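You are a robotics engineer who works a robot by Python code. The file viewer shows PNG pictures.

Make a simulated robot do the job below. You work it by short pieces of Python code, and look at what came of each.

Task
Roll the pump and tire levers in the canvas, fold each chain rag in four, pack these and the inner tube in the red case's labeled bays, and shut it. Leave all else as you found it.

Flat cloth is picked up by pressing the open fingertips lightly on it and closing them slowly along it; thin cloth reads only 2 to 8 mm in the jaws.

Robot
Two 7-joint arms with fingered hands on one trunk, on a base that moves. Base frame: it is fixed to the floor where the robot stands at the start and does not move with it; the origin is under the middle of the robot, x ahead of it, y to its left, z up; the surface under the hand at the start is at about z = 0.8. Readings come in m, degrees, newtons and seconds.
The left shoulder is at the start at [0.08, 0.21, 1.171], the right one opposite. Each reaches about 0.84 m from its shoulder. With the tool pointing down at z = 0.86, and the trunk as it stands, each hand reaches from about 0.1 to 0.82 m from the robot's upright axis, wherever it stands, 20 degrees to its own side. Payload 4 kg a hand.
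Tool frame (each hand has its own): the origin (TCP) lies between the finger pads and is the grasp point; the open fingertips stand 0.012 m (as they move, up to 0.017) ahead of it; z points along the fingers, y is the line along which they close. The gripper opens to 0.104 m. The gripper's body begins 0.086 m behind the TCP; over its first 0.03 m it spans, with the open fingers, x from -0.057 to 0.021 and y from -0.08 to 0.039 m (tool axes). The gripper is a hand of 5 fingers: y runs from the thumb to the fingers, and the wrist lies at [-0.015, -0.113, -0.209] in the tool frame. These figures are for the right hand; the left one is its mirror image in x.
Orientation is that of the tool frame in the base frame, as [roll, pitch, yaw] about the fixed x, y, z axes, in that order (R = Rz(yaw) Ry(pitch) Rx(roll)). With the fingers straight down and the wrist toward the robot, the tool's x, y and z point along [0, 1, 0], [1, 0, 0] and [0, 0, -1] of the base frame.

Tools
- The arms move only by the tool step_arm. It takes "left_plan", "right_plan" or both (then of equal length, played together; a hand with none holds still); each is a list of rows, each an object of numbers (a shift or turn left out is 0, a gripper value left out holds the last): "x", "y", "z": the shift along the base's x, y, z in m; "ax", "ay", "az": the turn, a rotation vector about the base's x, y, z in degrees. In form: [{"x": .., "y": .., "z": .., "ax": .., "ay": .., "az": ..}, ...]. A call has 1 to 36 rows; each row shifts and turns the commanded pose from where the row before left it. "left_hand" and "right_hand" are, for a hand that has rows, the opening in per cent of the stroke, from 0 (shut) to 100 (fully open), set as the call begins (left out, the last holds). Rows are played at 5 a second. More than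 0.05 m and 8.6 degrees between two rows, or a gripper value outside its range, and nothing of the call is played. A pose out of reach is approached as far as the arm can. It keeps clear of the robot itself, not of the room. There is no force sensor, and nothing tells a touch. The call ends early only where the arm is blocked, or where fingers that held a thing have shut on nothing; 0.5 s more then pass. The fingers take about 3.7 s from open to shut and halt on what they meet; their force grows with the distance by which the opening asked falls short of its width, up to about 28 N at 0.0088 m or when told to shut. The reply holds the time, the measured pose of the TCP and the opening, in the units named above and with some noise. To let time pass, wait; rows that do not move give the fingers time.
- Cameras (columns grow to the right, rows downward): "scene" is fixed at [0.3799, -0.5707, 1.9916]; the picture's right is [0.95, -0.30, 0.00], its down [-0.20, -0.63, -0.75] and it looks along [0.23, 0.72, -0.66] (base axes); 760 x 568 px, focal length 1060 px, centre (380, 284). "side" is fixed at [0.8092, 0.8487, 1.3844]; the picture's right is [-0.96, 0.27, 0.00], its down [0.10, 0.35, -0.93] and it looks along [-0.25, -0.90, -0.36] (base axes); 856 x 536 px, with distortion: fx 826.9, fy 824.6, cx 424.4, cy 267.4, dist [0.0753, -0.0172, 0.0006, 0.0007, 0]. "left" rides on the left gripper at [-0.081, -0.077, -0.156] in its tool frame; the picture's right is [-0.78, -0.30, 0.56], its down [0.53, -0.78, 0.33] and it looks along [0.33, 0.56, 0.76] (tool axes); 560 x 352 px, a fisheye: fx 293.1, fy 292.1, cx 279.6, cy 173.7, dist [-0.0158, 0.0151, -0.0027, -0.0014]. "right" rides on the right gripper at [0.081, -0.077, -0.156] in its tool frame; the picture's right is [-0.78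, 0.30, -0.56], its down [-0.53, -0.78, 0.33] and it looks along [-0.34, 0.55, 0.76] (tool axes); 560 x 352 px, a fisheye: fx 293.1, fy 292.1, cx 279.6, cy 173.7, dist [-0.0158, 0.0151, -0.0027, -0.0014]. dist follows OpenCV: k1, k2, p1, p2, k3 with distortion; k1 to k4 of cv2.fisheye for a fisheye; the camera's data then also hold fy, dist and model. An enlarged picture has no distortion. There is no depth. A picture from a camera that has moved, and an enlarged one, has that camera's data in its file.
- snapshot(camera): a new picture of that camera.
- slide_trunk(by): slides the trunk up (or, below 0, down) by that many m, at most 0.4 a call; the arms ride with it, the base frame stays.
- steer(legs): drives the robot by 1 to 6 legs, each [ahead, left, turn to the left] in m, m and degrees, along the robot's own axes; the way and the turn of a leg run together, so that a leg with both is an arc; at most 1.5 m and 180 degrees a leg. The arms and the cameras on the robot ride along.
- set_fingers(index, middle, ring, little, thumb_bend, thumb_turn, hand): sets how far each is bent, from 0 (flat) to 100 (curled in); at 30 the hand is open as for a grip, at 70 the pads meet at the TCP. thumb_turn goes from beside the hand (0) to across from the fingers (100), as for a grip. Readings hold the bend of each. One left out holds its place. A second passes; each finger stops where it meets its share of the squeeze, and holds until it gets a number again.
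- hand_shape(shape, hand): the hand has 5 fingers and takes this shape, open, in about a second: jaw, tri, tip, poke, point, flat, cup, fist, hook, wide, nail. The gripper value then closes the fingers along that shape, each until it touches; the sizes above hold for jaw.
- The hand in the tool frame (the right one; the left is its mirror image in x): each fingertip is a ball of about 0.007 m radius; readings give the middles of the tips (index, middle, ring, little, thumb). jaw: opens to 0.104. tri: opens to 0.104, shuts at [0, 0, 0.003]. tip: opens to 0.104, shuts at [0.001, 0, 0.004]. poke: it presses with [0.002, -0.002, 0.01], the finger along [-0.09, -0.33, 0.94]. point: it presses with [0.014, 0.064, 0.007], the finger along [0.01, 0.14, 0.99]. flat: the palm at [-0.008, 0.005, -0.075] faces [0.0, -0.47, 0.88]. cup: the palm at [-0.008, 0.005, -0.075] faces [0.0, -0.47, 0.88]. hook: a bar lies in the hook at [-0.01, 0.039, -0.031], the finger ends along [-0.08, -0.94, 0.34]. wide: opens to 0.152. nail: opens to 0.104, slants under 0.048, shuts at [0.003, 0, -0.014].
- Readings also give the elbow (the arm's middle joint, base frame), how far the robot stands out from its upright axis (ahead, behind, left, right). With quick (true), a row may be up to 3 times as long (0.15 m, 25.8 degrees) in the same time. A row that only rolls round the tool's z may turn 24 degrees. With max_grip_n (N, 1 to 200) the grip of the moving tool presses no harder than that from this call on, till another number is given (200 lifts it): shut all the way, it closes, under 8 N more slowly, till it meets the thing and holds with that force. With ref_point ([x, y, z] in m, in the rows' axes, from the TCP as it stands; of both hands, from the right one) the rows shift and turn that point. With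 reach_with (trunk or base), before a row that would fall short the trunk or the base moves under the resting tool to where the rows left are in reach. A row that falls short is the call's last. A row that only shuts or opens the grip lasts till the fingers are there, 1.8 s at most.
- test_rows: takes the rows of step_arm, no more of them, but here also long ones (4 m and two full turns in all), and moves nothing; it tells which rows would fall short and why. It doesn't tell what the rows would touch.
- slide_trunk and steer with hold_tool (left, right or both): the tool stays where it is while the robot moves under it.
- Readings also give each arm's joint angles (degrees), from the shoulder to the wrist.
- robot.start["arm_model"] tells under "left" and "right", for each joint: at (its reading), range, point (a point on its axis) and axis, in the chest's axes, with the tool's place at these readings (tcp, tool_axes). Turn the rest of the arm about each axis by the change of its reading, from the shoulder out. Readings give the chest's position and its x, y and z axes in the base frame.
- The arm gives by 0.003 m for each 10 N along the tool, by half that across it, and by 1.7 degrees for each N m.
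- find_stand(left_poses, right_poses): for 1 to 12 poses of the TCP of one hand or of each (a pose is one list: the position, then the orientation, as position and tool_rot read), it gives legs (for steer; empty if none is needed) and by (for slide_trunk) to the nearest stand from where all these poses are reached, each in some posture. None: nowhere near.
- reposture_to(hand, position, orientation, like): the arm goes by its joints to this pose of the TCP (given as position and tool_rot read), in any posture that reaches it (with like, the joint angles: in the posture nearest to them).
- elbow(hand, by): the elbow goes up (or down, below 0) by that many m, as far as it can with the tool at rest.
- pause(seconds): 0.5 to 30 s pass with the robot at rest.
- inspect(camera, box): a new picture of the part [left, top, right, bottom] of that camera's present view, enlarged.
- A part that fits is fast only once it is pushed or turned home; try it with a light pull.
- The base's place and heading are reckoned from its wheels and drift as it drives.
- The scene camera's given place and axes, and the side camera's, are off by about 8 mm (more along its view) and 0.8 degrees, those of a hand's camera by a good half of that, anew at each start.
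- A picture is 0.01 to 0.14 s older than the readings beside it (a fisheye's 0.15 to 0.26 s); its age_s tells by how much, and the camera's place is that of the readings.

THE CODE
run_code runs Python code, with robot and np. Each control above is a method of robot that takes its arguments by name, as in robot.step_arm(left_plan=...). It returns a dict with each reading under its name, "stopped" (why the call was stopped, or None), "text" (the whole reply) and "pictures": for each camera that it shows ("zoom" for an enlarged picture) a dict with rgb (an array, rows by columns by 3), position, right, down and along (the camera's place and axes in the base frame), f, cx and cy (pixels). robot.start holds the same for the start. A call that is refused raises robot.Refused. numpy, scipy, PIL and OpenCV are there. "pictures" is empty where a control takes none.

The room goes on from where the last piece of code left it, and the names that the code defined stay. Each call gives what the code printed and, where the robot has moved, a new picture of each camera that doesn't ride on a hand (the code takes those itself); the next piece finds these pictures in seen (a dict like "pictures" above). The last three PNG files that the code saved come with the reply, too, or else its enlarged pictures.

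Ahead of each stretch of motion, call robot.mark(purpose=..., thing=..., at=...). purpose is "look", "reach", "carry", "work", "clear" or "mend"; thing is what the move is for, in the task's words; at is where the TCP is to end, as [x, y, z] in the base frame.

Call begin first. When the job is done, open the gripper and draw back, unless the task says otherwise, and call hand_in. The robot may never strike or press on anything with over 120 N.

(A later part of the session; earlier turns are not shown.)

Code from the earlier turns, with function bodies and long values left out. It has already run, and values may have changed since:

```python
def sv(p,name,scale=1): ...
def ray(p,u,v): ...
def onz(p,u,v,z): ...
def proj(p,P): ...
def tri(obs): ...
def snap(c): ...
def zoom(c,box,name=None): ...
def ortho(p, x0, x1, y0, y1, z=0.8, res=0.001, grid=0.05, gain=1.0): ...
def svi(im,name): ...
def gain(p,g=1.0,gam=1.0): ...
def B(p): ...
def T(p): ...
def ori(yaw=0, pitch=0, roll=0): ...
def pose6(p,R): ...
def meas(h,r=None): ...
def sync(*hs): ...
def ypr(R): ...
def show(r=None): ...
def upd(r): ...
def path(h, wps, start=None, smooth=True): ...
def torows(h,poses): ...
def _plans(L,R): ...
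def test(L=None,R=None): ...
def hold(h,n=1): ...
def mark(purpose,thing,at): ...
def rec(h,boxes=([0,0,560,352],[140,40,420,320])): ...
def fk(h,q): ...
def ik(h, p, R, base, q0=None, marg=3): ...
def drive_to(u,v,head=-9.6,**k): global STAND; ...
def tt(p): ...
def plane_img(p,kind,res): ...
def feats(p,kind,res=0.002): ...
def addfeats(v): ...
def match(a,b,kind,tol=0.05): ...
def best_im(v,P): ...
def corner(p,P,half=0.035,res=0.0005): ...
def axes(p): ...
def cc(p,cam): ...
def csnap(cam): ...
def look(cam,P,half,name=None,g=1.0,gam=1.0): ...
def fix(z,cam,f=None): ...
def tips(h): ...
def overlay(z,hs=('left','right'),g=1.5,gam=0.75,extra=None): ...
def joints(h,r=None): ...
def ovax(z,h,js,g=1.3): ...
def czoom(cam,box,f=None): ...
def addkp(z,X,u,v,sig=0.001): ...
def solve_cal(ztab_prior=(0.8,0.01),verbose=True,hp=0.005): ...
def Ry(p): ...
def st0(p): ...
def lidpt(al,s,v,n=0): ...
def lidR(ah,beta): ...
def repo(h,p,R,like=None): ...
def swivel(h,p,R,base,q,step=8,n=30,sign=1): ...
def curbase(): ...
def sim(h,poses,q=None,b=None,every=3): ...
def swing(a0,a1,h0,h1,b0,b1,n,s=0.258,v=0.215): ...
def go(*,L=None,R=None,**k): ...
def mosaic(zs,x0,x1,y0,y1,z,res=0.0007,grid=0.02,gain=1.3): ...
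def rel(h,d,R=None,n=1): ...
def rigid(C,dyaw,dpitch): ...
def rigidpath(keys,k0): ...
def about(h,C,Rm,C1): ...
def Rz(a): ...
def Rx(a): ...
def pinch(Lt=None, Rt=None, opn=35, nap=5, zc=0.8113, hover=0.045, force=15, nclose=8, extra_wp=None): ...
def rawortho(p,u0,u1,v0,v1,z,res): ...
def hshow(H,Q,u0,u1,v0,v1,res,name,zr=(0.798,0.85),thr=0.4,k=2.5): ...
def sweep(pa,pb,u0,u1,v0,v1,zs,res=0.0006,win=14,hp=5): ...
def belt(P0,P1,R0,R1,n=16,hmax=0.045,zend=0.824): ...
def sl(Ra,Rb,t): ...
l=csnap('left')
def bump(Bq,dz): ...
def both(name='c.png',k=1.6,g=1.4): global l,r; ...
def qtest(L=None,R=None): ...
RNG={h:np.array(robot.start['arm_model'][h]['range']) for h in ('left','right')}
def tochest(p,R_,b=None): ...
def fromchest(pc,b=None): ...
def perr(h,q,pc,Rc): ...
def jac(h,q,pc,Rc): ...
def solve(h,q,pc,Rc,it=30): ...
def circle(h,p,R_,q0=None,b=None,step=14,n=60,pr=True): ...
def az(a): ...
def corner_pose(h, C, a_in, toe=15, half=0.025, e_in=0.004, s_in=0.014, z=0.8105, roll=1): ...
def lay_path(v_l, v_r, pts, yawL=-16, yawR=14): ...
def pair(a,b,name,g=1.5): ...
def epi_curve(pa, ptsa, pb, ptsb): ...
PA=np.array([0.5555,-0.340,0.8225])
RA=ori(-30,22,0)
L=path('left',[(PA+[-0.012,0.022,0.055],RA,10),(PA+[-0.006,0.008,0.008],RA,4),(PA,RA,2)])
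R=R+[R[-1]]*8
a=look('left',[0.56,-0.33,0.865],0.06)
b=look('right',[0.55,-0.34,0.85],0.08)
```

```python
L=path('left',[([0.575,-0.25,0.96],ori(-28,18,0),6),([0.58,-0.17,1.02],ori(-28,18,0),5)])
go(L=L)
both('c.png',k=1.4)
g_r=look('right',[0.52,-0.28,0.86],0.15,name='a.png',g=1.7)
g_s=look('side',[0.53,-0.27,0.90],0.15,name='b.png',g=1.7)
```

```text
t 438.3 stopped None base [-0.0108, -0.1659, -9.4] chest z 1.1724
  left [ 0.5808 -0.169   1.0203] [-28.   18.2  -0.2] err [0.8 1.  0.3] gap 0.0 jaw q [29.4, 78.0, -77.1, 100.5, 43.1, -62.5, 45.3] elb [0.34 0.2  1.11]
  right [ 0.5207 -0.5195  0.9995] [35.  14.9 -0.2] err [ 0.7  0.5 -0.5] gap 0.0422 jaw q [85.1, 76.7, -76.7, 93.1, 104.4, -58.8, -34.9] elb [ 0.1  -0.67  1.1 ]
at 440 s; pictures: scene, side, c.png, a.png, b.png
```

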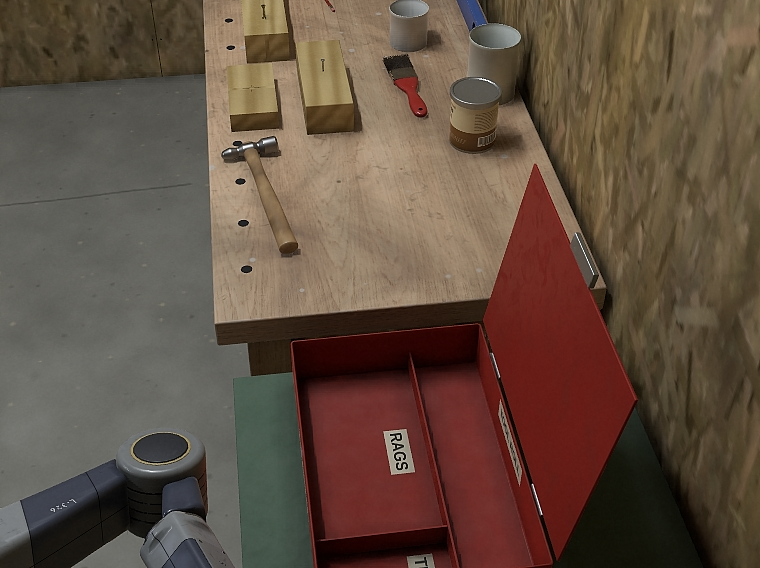

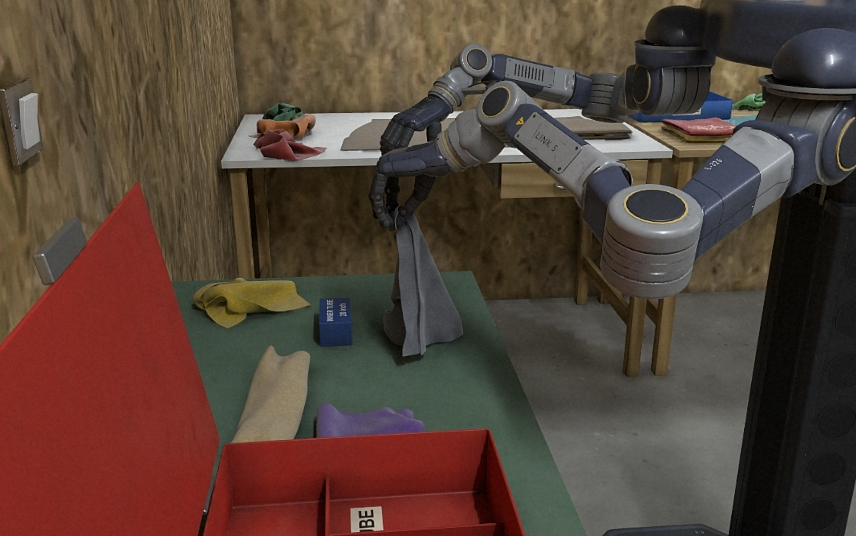

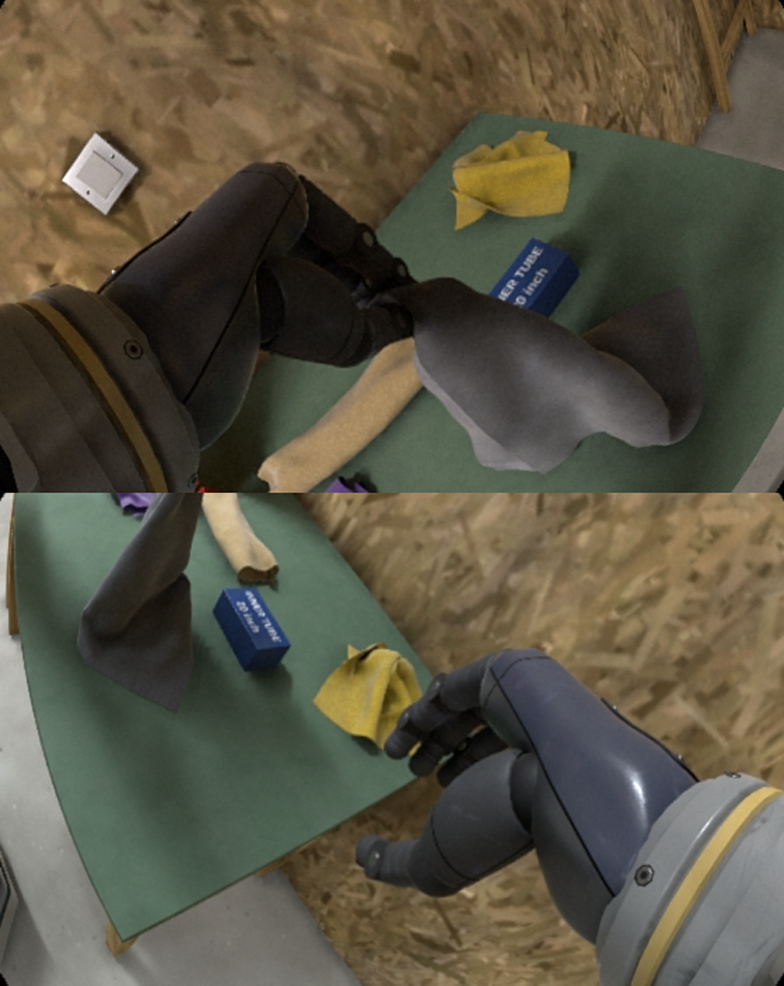

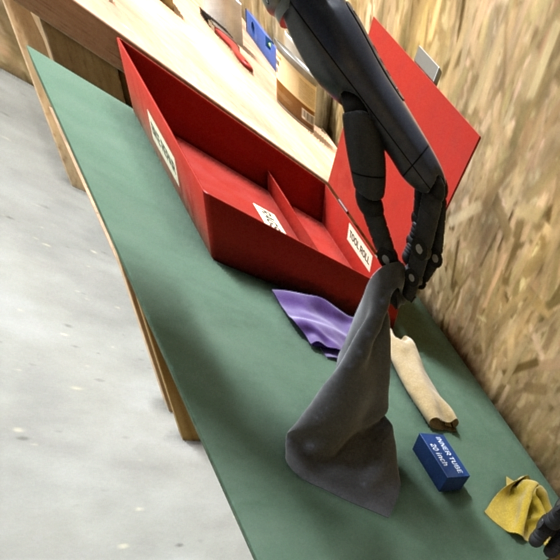

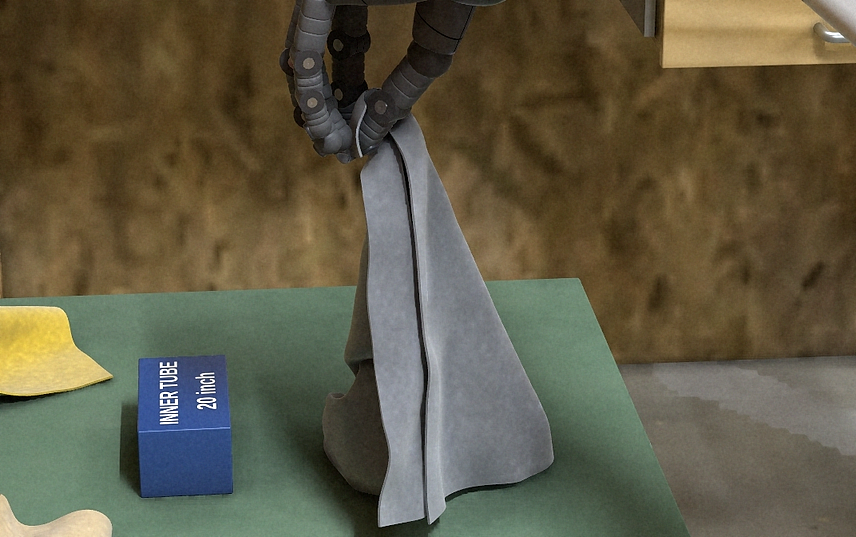

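```python
g_l=look('left',[0.56,-0.17,0.86],0.09,name='a.png',g=1.8)
g_s=look('side',[0.56,-0.17,0.87],0.09,name='b.png',g=1.8)
g_r=look('right',[0.56,-0.20,0.86],0.09,name='c.png',g=1.8)
```

```text
at 440 s; pictures: a.png, b.png, c.png
```

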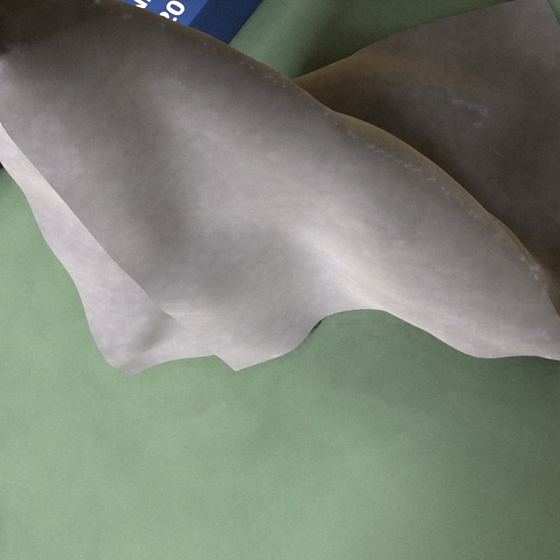

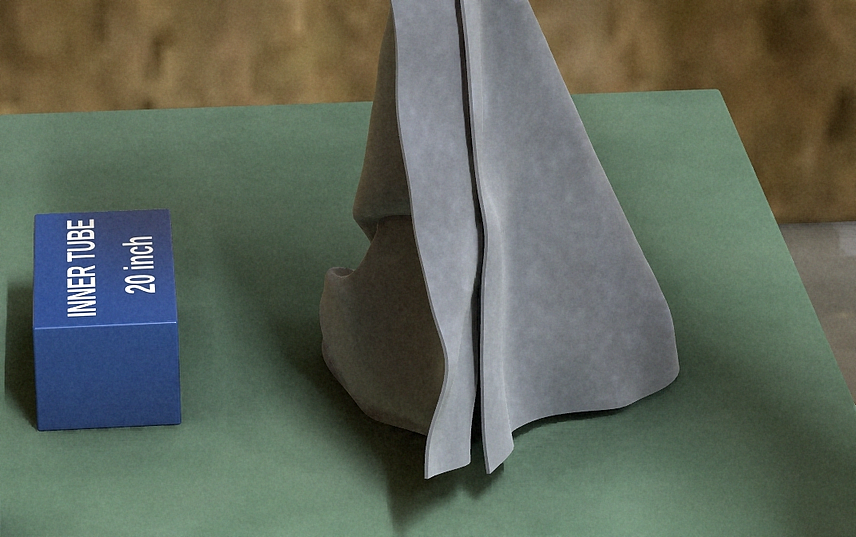

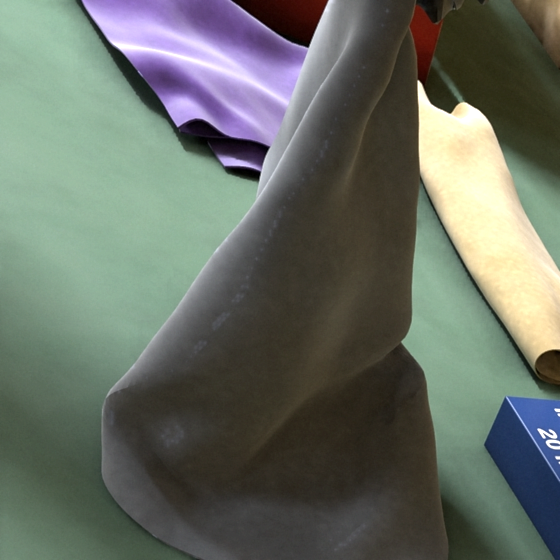

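```python
print('c1',tri([(g_l,131,375),(g_s,427,478)]))
print('c2',tri([(g_l,236,372),(g_s,488,473)]))
for o_ in epi_curve(g_s,[(446,372),(432,305),(412,225),(397,100)],g_l,[(131,375),(103,360),(80,290),(30,205),(0,150)]): print('edge1',o_)
for o_ in epi_curve(g_s,[(482,400),(482,300),(478,180)],g_l,[(236,372),(215,354),(160,305),(80,220),(0,125)]): print('edge2',o_)
for o_ in epi_curve(g_s,[(513,440),(560,415),(630,402),(678,372)],g_l,[(236,372),(295,350),(322,320),(375,309),(470,355),(559,360)]): print('low2',o_)
print('far fold',tri([(g_s,354,215),(g_r,410,335)]))
print('C',np.round(onz(l,682/1.4,287/1.4,0.802),3))
```

```text
c1 (array([ 0.5676, -0.0984,  0.8289]), array([0.0007, 0.0007]))
c2 (array([ 0.5441, -0.1292,  0.8133]), array([0.0003, 0.0003]))
edge1 (array([ 0.5601, -0.104 ,  0.8633]), 0.0001)
edge1 (array([ 0.564 , -0.1118,  0.8837]), 0.0002)
edge1 (array([ 0.5694, -0.1234,  0.907 ]), 0.0004)
edge1 (array([ 0.573 , -0.1363,  0.9453]), 0.0005)
edge2 (array([ 0.5451, -0.132 ,  0.8386]), 0.0005)
edge2 (array([ 0.5455, -0.1355,  0.8737]), 0.0003)
edge2 (array([ 0.5459, -0.1409,  0.914 ]), 0.0001)
low2 (array([ 0.5329, -0.1523,  0.8132]), 0.0001)
low2 (array([ 0.512 , -0.1884,  0.8035]), 0.0001)
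low2 (array([ 0.4855, -0.202 ,  0.8005]), 0.0001)
low2 (array([ 0.4709, -0.2096,  0.8087]), 0.0037)
far fold (array([ 0.5816, -0.2094,  0.8736]), array([0.0002, 0.0002]))
C [ 0.541 -0.336  0.802]
at 440 s; pictures: none, as the robot has not moved
```

```python
show()
```

```text
t 438.3 stopped None base [-0.0108, -0.1659, -9.4] chest z 1.1724
  left [ 0.5808 -0.169   1.0203] [-28.   18.2  -0.2] err [0.8 1.  0.3] gap 0.0 jaw q [29.4, 78.0, -77.1, 100.5, 43.1, -62.5, 45.3] elb [0.34 0.2  1.11]
  right [ 0.5207 -0.5195  0.9995] [35.  14.9 -0.2] err [ 0.7  0.5 -0.5] gap 0.0422 jaw q [85.1, 76.7, -76.7, 93.1, 104.4, -58.8, -34.9] elb [ 0.1  -0.67  1.1 ]
at 440 s; pictures: none, as the robot has not moved
```

```python
sz=look('side',[0.56,-0.19,0.90],0.2,'s.png',g=1.5)
both('c.png',1.6)
s=csnap('side'); svi(gain(s,1.3,1.0),'full.png')
```

```text
at 440 s; pictures: s.png, c.png, full.png
```

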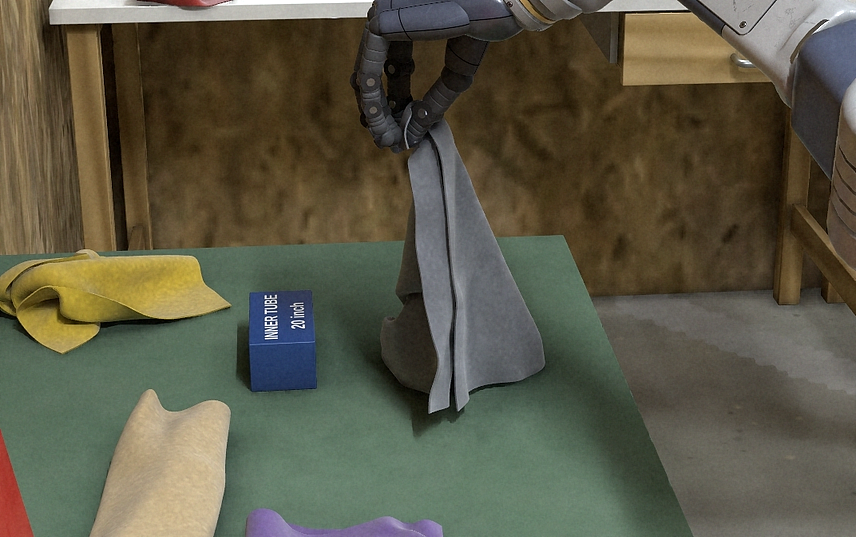

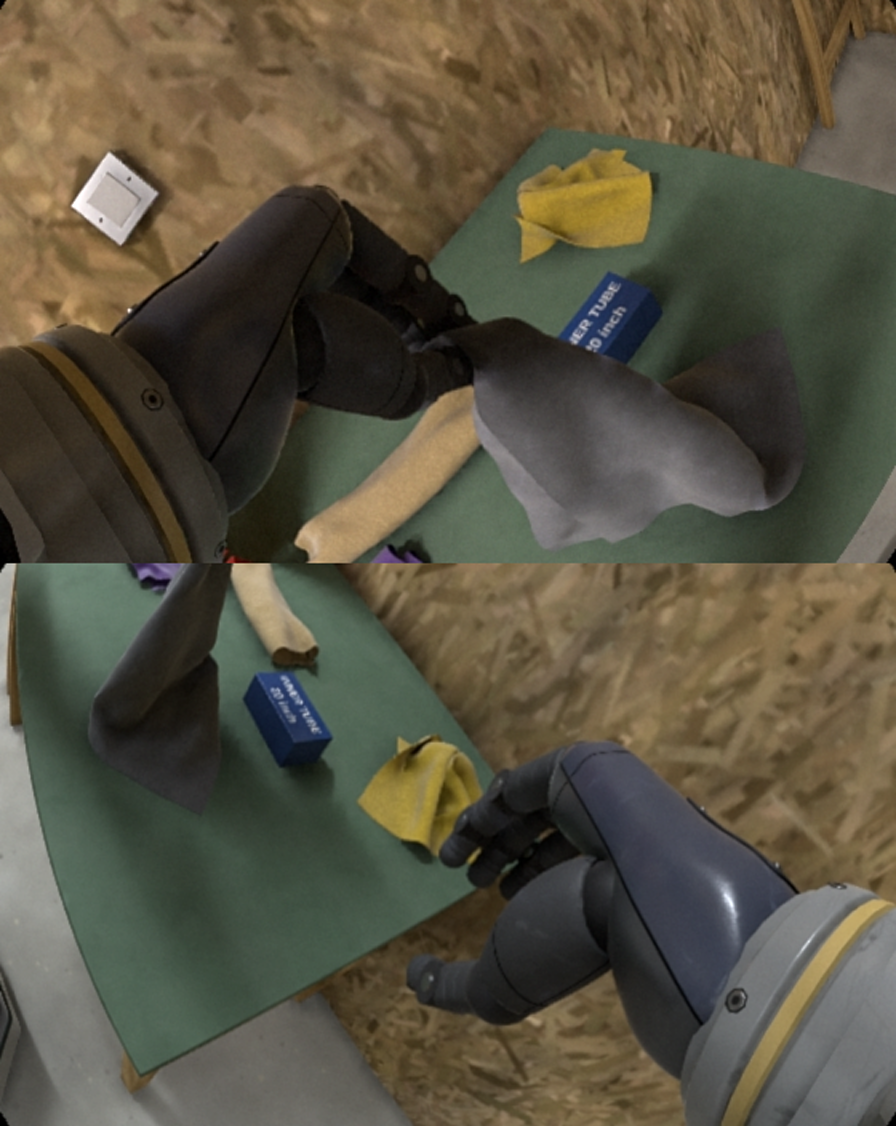

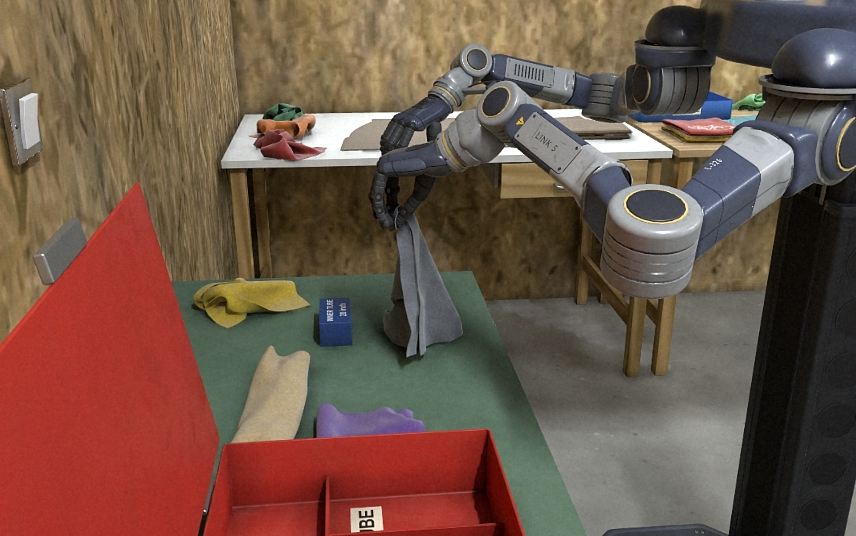

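```python
Lp=path('left',[([0.56,-0.19,1.10],ori(-40,14,0),6),([0.52,-0.14,1.15],ori(-80,6,0),7),([0.48,-0.10,1.15],ori(-116,0,0),6)])
qtest(L=Lp)
qL=sim('left',Lp,every=4)
print(RNG['left'])
for yaw,roll in((62,45),(62,30),(50,45),(50,60)):
    print(yaw,roll)
    circle('right',np.array([0.545,-0.10,0.96]),ori(yaw,0,roll))
```

```text
every row is in reach
   3 [ 0.568 -0.188  1.078] [ 26.  86. -70.  96.  60. -65.  34.] elb [0.35 0.19 1.15] wr [ 0.44 -0.08  1.25]
   7 [ 0.55  -0.183  1.119] [ 27.  90. -63.  89.  81. -69.  10.] elb [0.35 0.19 1.17] wr [ 0.46 -0.06  1.3 ]
   11 [ 0.526 -0.148  1.148] [ 27.  92. -56.  78. 101. -83. -20.] elb [0.35 0.19 1.17] wr [ 0.5  -0.01  1.34]
   15 [ 0.501 -0.12   1.15 ] [ 24.  93. -53.  70. 111. -98. -43.] elb [0.36 0.18 1.18] wr [0.53 0.   1.35]
   18 [ 0.48 -0.1   1.15] [  22.   94.  -53.   65.  115. -110.  -57.] elb [0.37 0.17 1.18] wr [ 0.54 -0.01  1.36]
[[-107.  107.]
 [ -66.  124.]
 [-147.  147.]
 [   2.  147.]
 [-164.  164.]
 [-115.  115.]
 [-172.  172.]]
62 45
    [  9  77 -77  40 127 -77 -24] elb [ 0.38 -0.44  1.1 ] ok 37
    [  4  68 -49  40  99 -85 -20] elb [ 0.37 -0.41  1.05] ok 30
    [ -4  63 -19  40  73 -95 -21] elb [ 0.36 -0.37  1.02] ok 20
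    [ -15   62   11   40   47 -103  -25] elb [ 0.34 -0.31  1.02] ok 12
    [ -24   66   40   40   20 -108  -33] elb [ 0.34 -0.26  1.04] ok 7
    [ -29   74   67   40   -8 -109  -43] elb [ 0.34 -0.22  1.08] ok 6
    [ -31   83   94   40  -37 -105  -52] elb [ 0.34 -0.21  1.14] ok 10
    [-28  92 121  40 -66 -97 -58] elb [ 0.35 -0.22  1.2 ] ok 18
    [-21  99 150  40 -94 -87 -60] elb [ 0.37 -0.26  1.24] X j3 -3
    [ -12  102  178   40 -121  -78  -57] elb [ 0.38 -0.32  1.25] X j3 -31
    [  -2  100 -154   40 -149  -72  -50] elb [ 0.39 -0.38  1.24] X j3 -7
    [   5   94 -127   40 -178  -69  -40] elb [ 0.39 -0.42  1.21] X j5 -14
    [   9   85 -101   40  152  -71  -31] elb [ 0.39 -0.44  1.15] ok 12
62 30
    [ 13  80 -80  54 116 -67 -19] elb [ 0.38 -0.46  1.12] ok 44
    [  8  68 -53  54  90 -80 -16] elb [ 0.37 -0.43  1.05] ok 35
    [ -3  60 -25  54  66 -92 -19] elb [ 0.35 -0.37  1.01] ok 23
    [ -16   59    5   54   42 -101  -25] elb [ 0.33 -0.31  1.  ] ok 14
    [ -28   62   34   54   17 -107  -36] elb [ 0.32 -0.25  1.02] ok 8
    [ -37   71   60   54  -10 -108  -48] elb [ 0.31 -0.2   1.07] ok 7
    [ -41   83   86   54  -37 -103  -60] elb [ 0.31 -0.17  1.13] ok 12
    [-39  96 112  54 -64 -92 -68] elb [ 0.32 -0.18  1.21] ok 23
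    [-31 106 139  54 -90 -80 -71] elb [ 0.33 -0.22  1.27] ok 8
    [ -20  112  167   54 -115  -68  -68] elb [ 0.35 -0.28  1.3 ] X j3 -20
    [  -7  112 -165   54 -141  -59  -60] elb [ 0.37 -0.35  1.3 ] X j3 -18
    [   3  107 -140   54 -170  -54  -48] elb [ 0.38 -0.41  1.27] X j5 -6
    [  10   98 -117   54  160  -55  -34] elb [ 0.38 -0.45  1.22] ok 4
    [ 13  86 -93  54 131 -62 -23] elb [ 0.38 -0.47  1.16] ok 33
50 45
    [ 18  74 -79  56 121 -63 -10] elb [ 0.37 -0.48  1.09] ok 43
    [ 12  63 -52  56  95 -75  -6] elb [ 0.35 -0.45  1.02] ok 40
    [  0  55 -23  56  72 -87  -7] elb [ 0.33 -0.39  0.99] ok 28
    [-14  54   8  56  50 -98 -13] elb [ 0.32 -0.32  0.98] ok 17
    [ -27   58   37   56   26 -105  -22] elb [ 0.31 -0.26  1.  ] ok 10
    [ -35   67   64   56   -1 -107  -34] elb [ 0.31 -0.21  1.05] ok 8
    [ -39   80   89   56  -28 -104  -47] elb [ 0.31 -0.18  1.12] ok 11
    [-36  93 115  56 -56 -95 -57] elb [ 0.33 -0.19  1.2 ] ok 20
    [-27 104 141  56 -81 -83 -62] elb [ 0.35 -0.24  1.26] ok 6
    [ -15  109  169   56 -106  -70  -61] elb [ 0.36 -0.3   1.29] X j3 -22
    [  -2  108 -163   56 -132  -59  -55] elb [ 0.37 -0.37  1.29] X j3 -16
    [   8  103 -139   56 -161  -53  -43] elb [ 0.38 -0.43  1.25] ok 3
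    [  15   94 -116   56  169  -52  -29] elb [ 0.38 -0.47  1.2 ] X j5 -5
    [ 18  82 -94  56 139 -57 -16] elb [ 0.37 -0.49  1.13] ok 25
50 60
    [ 15  70 -75  45 132 -70 -15] elb [ 0.36 -0.47  1.06] ok 32
    [  9  61 -47  45 105 -79 -10] elb [ 0.35 -0.43  1.01] ok 36
    [ -1  55 -17  45  80 -90  -9] elb [ 0.33 -0.38  0.99] ok 25
    [-13  55  14  45  56 -99 -13] elb [ 0.32 -0.32  0.98] ok 16
    [ -23   60   43   45   31 -105  -20] elb [ 0.32 -0.27  1.01] ok 10
    [ -29   68   71   45    3 -108  -30] elb [ 0.33 -0.23  1.06] ok 7
    [ -31   79   97   45  -26 -106  -41] elb [ 0.34 -0.21  1.12] ok 9
    [-27  89 123  45 -55 -99 -50] elb [ 0.36 -0.23  1.18] ok 16
    [-19  96 150  45 -82 -89 -54] elb [ 0.37 -0.27  1.22] X j3 -3
    [  -8   99  179   45 -109  -78  -53] elb [ 0.39 -0.34  1.24] X j3 -32
    [   2   97 -154   45 -136  -69  -47] elb [ 0.39 -0.4   1.23] X j3 -7
    [  10   91 -128   45 -166  -64  -37] elb [ 0.39 -0.45  1.19] X j5 -2
    [  15   81 -103   45  164  -64  -26] elb [ 0.38 -0.47  1.13] X j5 0
at 440 s; pictures: scene, side
```

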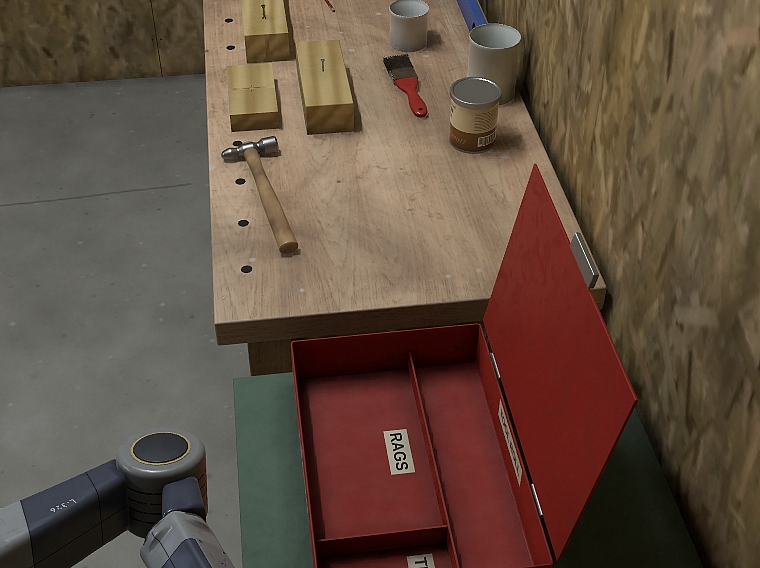

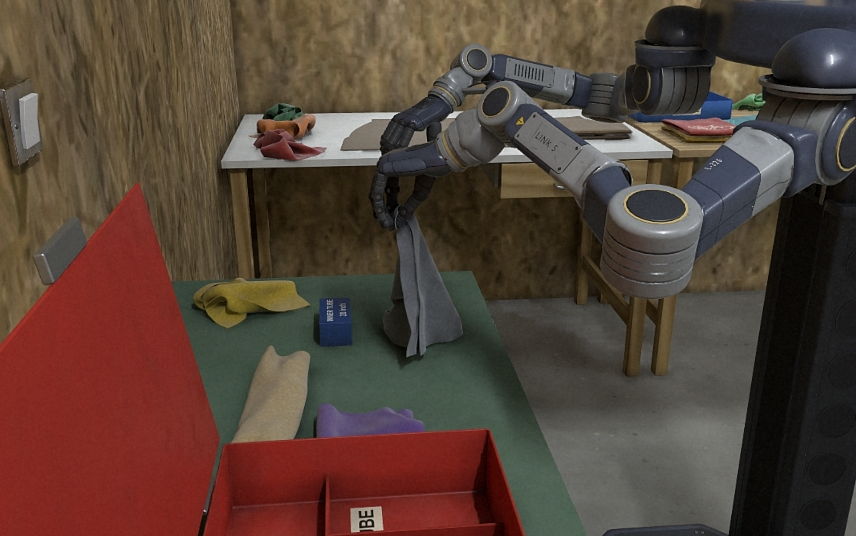

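```python
Lp=path('left',[([0.56,-0.19,1.10],ori(-38,14,0),6),([0.52,-0.14,1.148],ori(-78,8,0),7),([0.48,-0.10,1.148],ori(-116,4,0),7)])
Rp=path('right',[([0.53,-0.48,1.0],ori(38,12,5),6),([0.585,-0.27,0.99],ori(52,0,35),14)])
qtest(L=Lp,R=Rp)
mark('reach','grey chain rag, second corner',[0.585,-0.27,0.99])
go(L=Lp,R=Rp,rh=35)
sz=look('side',[0.52,-0.12,1.0],0.22,'s.png',g=1.5)
both('c.png',1.6)
```

```text
every row is in reach
t 444.7 stopped None base [-0.0108, -0.1659, -9.4] chest z 1.1707
  left [ 0.4801 -0.0985  1.1485] [-116.2    4.2    0.1] err [0.1 1.5 0.5] gap 0.0 jaw q [24.1, 93.7, -54.1, 65.8, 119.6, -107.4, -58.1] elb [0.37 0.18 1.18]
  right [ 0.5854 -0.2691  0.9906] [51.8 -0.4 35. ] err [0.4 0.9 0.6] gap 0.0363 jaw q [32.3, 82.0, -77.1, 52.2, 122.1, -79.2, -23.9] elb [ 0.34 -0.55  1.12]
at 445 s; pictures: scene, side, s.png, c.png
```

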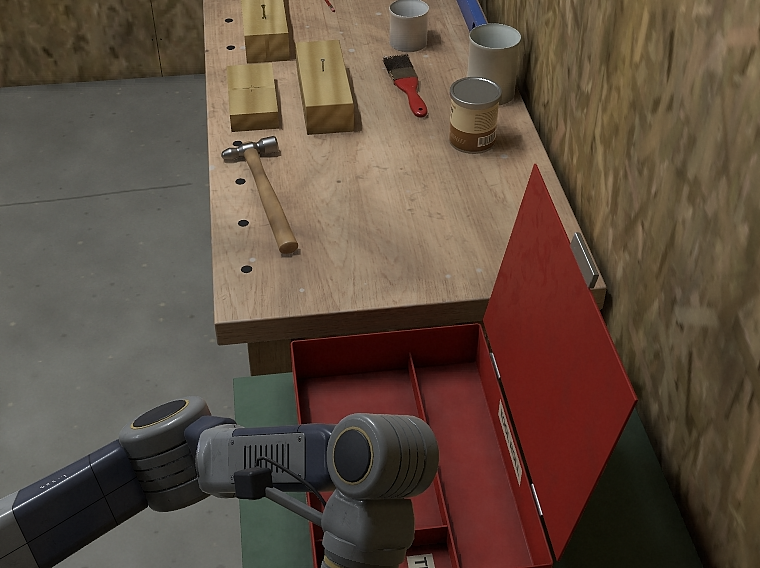

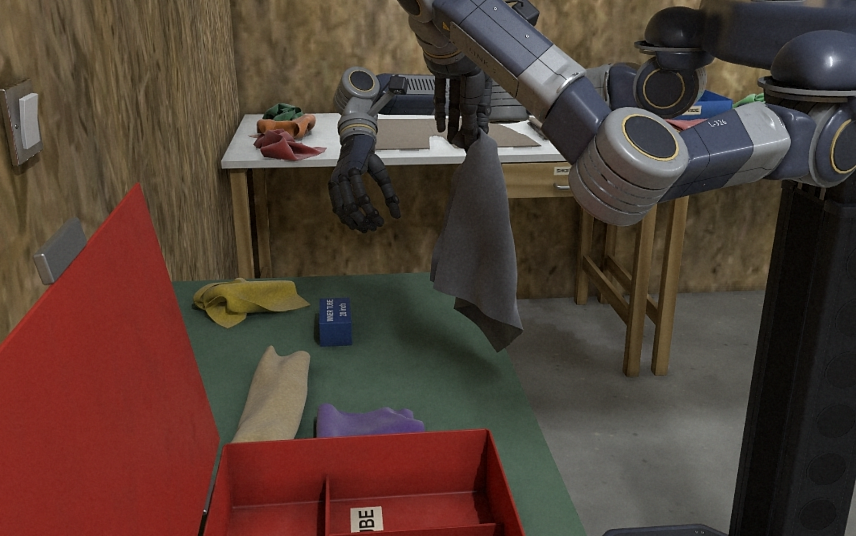

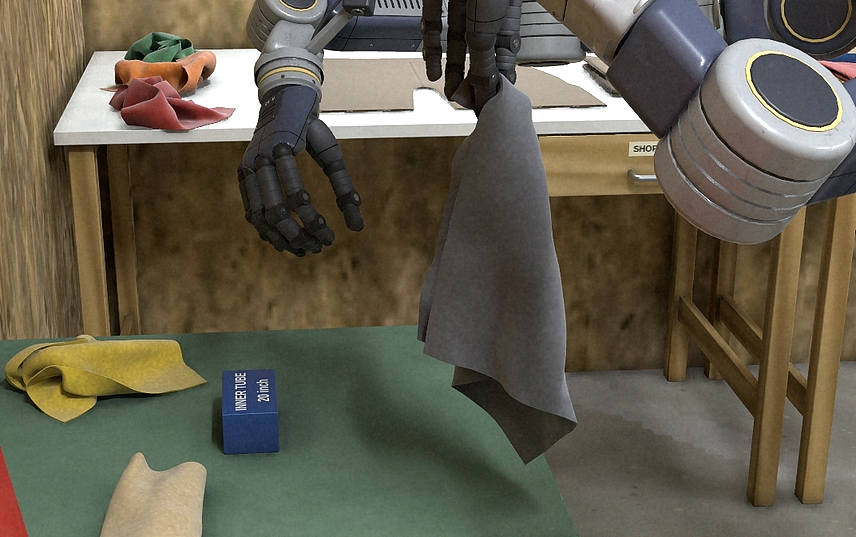

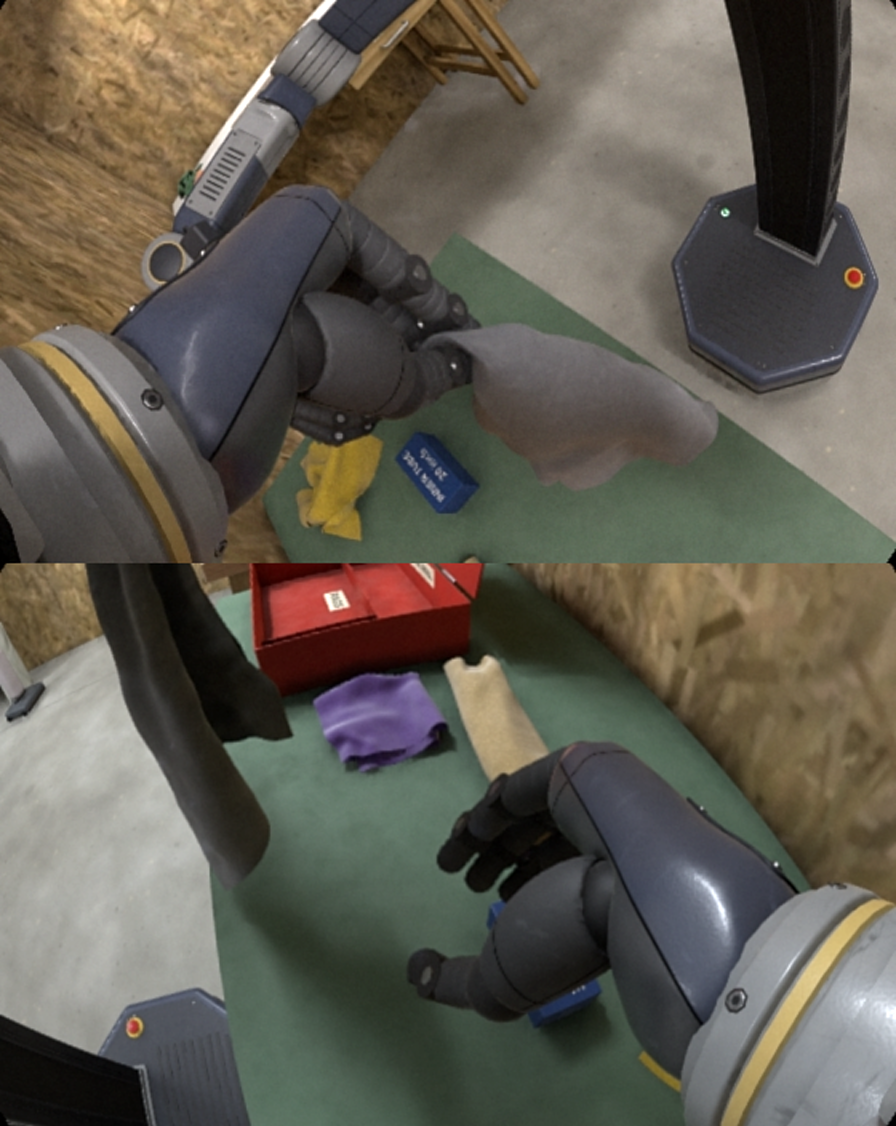

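```python
za=look('side',[0.535,-0.09,0.97],0.07)
zb=look('right',[0.535,-0.09,0.97],0.08)
svi(gain(za,1.8,1.0),'a.png'); svi(gain(zb,2.5,0.8),'b.png')
print(za['rgb'].shape,zb['rgb'].shape)
```

```text
(537, 856, 3) (560, 560, 3)
at 448 s; pictures: a.png, b.png
```

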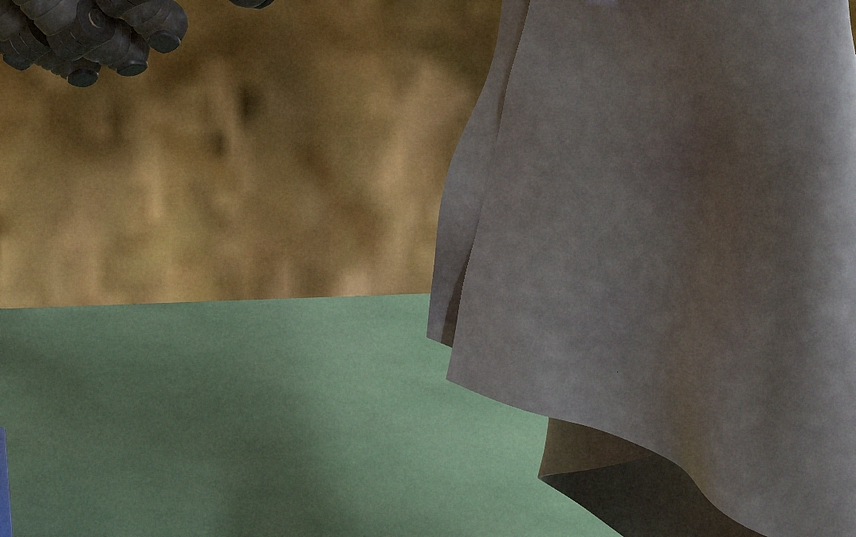

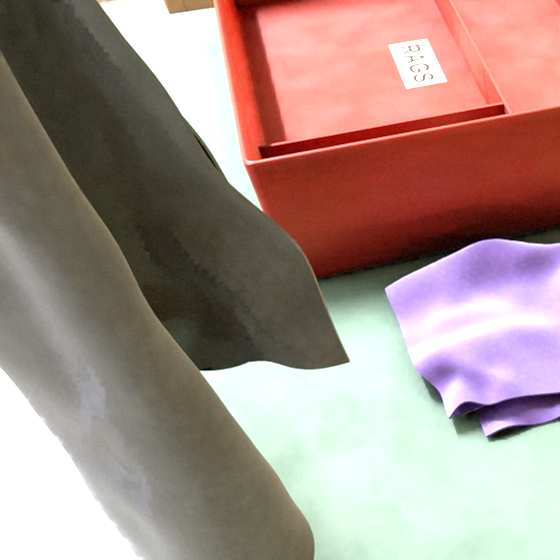

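```python
print('c1',tri([(za,427,337),(zb,349,362)]))
print('c2?',tri([(za,447,379),(zb,349,362)]))
print(epi_curve(zb,[(330,310),(303,250),(270,217),(228,183),(185,120),(150,65)],za,[(427,337),(432,270),(440,205),(455,155),(470,118),(490,70),(500,0)]))
zl=look('left',[0.535,-0.09,0.95],0.08)
svi(gain(zl,2.0,1.0),'a.png')
zr=look('right',[0.50,-0.11,1.0],0.16); svi(gain(zr,2.5,0.8),'b.png')
```

```text
c1 (array([ 0.5363, -0.0891,  0.9512]), array([0.0005, 0.0005]))
c2? (array([ 0.5339, -0.0789,  0.9431]), array([0.0022, 0.0022]))
[(array([ 0.5362, -0.0794,  0.9672]), 0.0), (array([ 0.5345, -0.0761,  0.9898]), 0.0), (array([ 0.529 , -0.0813,  1.0065]), 0.0001), (array([ 0.5217, -0.0861,  1.0222]), 0.0), (array([ 0.5179, -0.0876,  1.0422]), 0.0), (array([ 0.5165, -0.0731,  1.0498]), 0.0034)]
at 448 s; pictures: a.png, b.png
```

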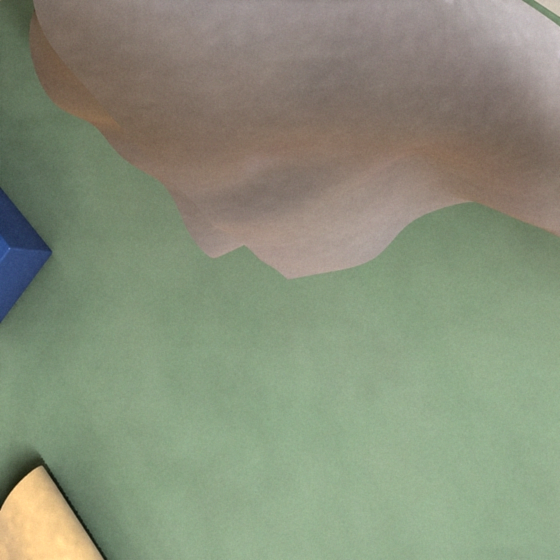

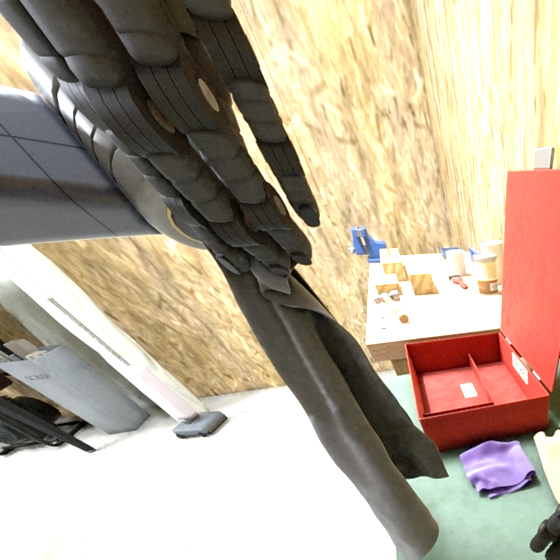

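```python
print('c1',tri([(za,427,337),(zl,213,258)]),tri([(za,427,337),(zl,213,258),(zb,349,362)]))
print('c2',tri([(za,447,379),(zl,290,278)]))
print('c2 lower edge',epi_curve(zl,[(330,272),(370,262),(420,218),(475,203),(550,232)],za,[(447,379),(500,400),(550,417),(610,433),(680,465),(720,510),(770,536)]))
for P in ([0.5363,-0.0891,0.9512],):
    print(proj(zl,np.array(P)))
```

```text
c1 (array([ 0.5407, -0.0898,  0.9533]), array([0.0053, 0.0053])) (array([ 0.5394, -0.0905,  0.9528]), array([0.0042, 0.0066, 0.0026]))
c2 (array([ 0.5334, -0.0719,  0.9467]), array([0.0009, 0.0009]))
c2 lower edge [(array([ 0.5246, -0.0647,  0.9452]), 0.0001), (array([ 0.5144, -0.0582,  0.9432]), 0.0002), (array([ 0.4949, -0.056 ,  0.937 ]), 0.0001), (array([ 0.4813, -0.0477,  0.9334]), 0.0004), (array([ 0.4737, -0.0286,  0.9327]), 0.0001)]
[[239.8567 240.2536]]
at 448 s; pictures: none, as the robot has not moved
```

```python
za=look('side',[0.48,-0.10,0.92],0.10)
zb=look('right',[0.475,-0.11,0.92],0.11)
svi(gain(za,2.0,1.0),'a.png'); svi(gain(zb,2.2,0.9),'b.png')
```

```text
at 448 s; pictures: a.png, b.png
```

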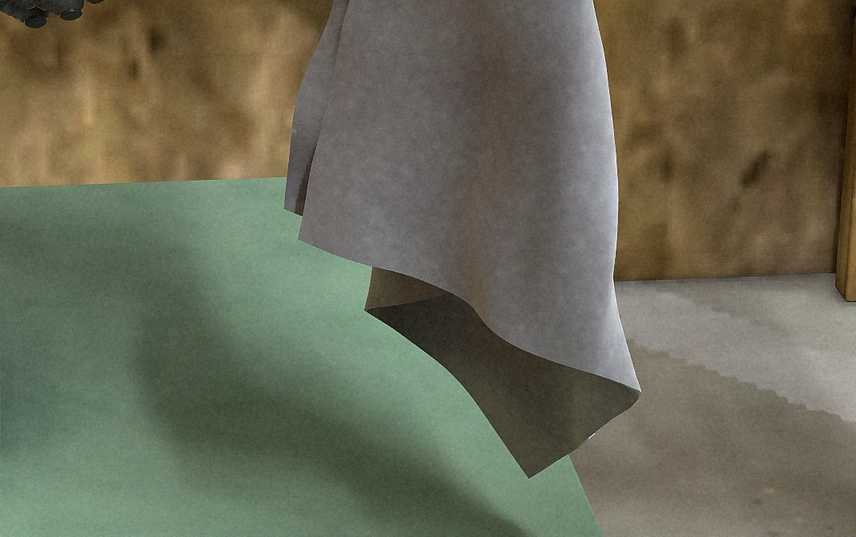

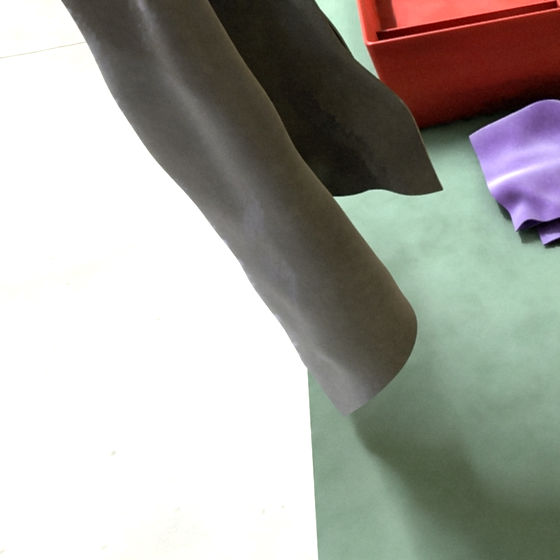

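```python
print('C',tri([(za,528,477),(zb,348,415)]))
print('fold end',tri([(za,365,310),(zb,416,330)]))
print('lower edge',epi_curve(zb,[(370,398),(390,380),(408,358),(416,330),(412,305)],za,[(528,477),(490,420),(455,372),(410,340),(365,310),(410,300),(450,293)]))
for px in [(380,268),(340,210),(300,160),(270,108),(230,40)]:
    print(px,[ (round(z,2),np.round(onz(zb,*px,z),3).tolist()) for z in (0.92,0.95,0.98,1.01)])
print(zb['position'])
```

```text
C (array([ 0.4383, -0.1135,  0.824 ]), array([0.0016, 0.0016]))
fold end (array([ 0.5008, -0.123 ,  0.8941]), array([0.0003, 0.0003]))
lower edge [(array([ 0.4647, -0.1341,  0.8625]), 0.0001), (array([ 0.4793, -0.1348,  0.874 ]), 0.0), (array([ 0.4927, -0.1324,  0.8851]), 0.0), (array([ 0.5008, -0.123 ,  0.8941]), 0.0003), (array([ 0.5025, -0.1105,  0.8998]), 0.0001)]
(380, 268) [(0.92, [0.495, -0.099, 0.92]), (0.95, [0.502, -0.129, 0.95]), (0.98, [0.509, -0.16, 0.98]), (1.01, [0.516, -0.191, 1.01])]
(340, 210) [(0.92, [0.479, -0.048, 0.92]), (0.95, [0.488, -0.085, 0.95]), (0.98, [0.497, -0.122, 0.98]), (1.01, [0.506, -0.159, 1.01])]
(300, 160) [(0.92, [0.46, 0.004, 0.92]), (0.95, [0.472, -0.039, 0.95]), (0.98, [0.483, -0.083, 0.98]), (1.01, [0.494, -0.126, 1.01])]
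(270, 108) [(0.92, [0.445, 0.063, 0.92]), (0.95, [0.458, 0.013, 0.95]), (0.98, [0.471, -0.038, 0.98]), (1.01, [0.484, -0.088, 1.01])]
(230, 40) [(0.92, [0.421, 0.156, 0.92]), (0.95, [0.437, 0.094, 0.95]), (0.98, [0.453, 0.032, 0.98]), (1.01, [0.469, -0.029, 1.01])]
[ 0.5523 -0.3517  1.1663]
at 448 s; pictures: none, as the robot has not moved
```

```python
c1=np.array([0.537,-0.089,0.952]); a_=az(-28); n_=az(62); up=np.array([0,0,1.])
Rg=ori(62,0,50); print(Rg.round(2))
g=0.022
tipI=np.array([0.006,g/2+0.007,0.003])
# index centre 0.03 outside the tip, 0.008 on the far face
Iw=c1+0.028*a_+0.007*n_-0.008*up
P0=Iw-Rg@tipI; print(P0)
Rp=path('right',[(P0+0.02*a_-0.05*n_+0.012*up,ori(58,0,45),6),(P0,Rg,5)])
qtest(R=Rp); sim('right',Rp,every=5)
```

```text
[[-0.57  0.47 -0.68]
 [ 0.3   0.88  0.36]
 [ 0.77  0.   -0.64]]
[ 0.562  -0.1147  0.9413]
every row is in reach
   4 [ 0.557 -0.182  0.957] [ 23.  76. -78.  49. 125. -77. -23.] elb [ 0.36 -0.51  1.09] wr [ 0.62 -0.36  1.1 ]
   9 [ 0.559 -0.123  0.942] [  9.  75. -76.  33. 129. -81. -28.] elb [ 0.38 -0.44  1.09] wr [ 0.65 -0.3   1.07]
   10 [ 0.562 -0.115  0.941] [  5.  75. -75.  27. 129. -83. -30.] elb [ 0.38 -0.42  1.09] wr [ 0.65 -0.3   1.06]
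at 448 s; pictures: scene, side
```

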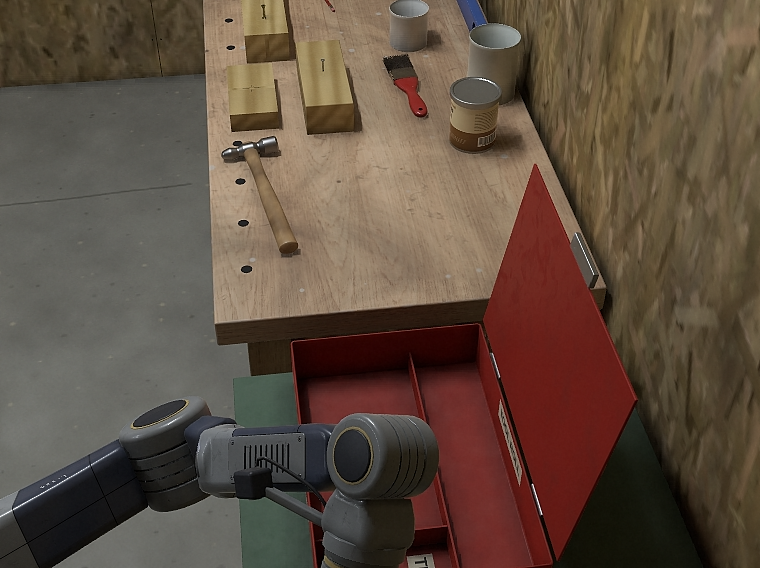

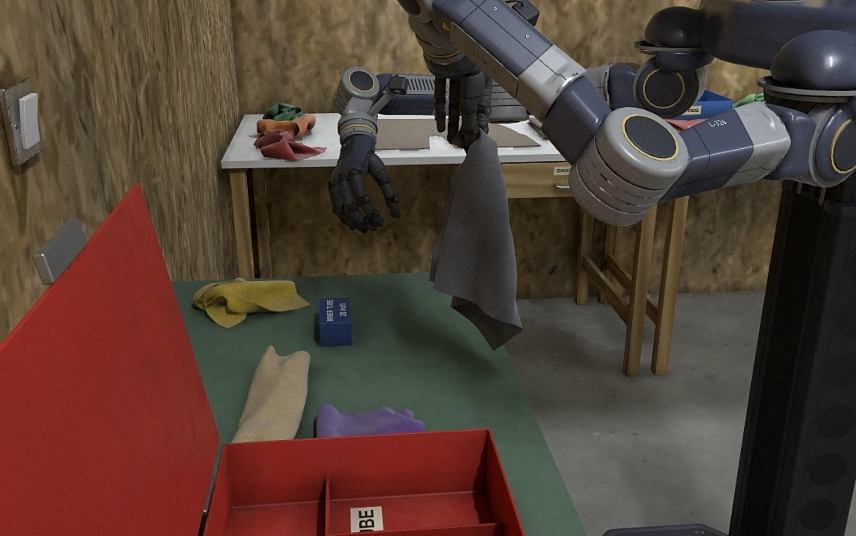

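```python
mark('reach','grey chain rag, second corner',P0)
go(R=Rp,rh=21)
za=look('side',[0.54,-0.09,0.955],0.05)
zb=look('right',[0.54,-0.09,0.955],0.05)
zl=look('left',[0.54,-0.09,0.955],0.05)
svi(gain(za,2.0,1.0),'a.png'); pair(zb,zl,'b.png',2.2)
```

```text
t 451.0 stopped None base [-0.0108, -0.1659, -9.4] chest z 1.173
  left [ 0.4805 -0.0976  1.148 ] [-116.1    4.3    0.1] err [0.5 2.4 0. ] gap 0.0 jaw q [24.3, 93.4, -54.2, 66.1, 119.4, -107.2, -58.1] elb [0.37 0.18 1.18]
  right [ 0.5628 -0.1145  0.9418] [62.  -0.2 49.9] err [0.8 0.2 0.5] gap 0.0211 jaw q [5.3, 75.5, -75.2, 27.9, 129.6, -83.2, -30.1] elb [ 0.38 -0.42  1.09]
at 451 s; pictures: scene, side, a.png, b.png
```

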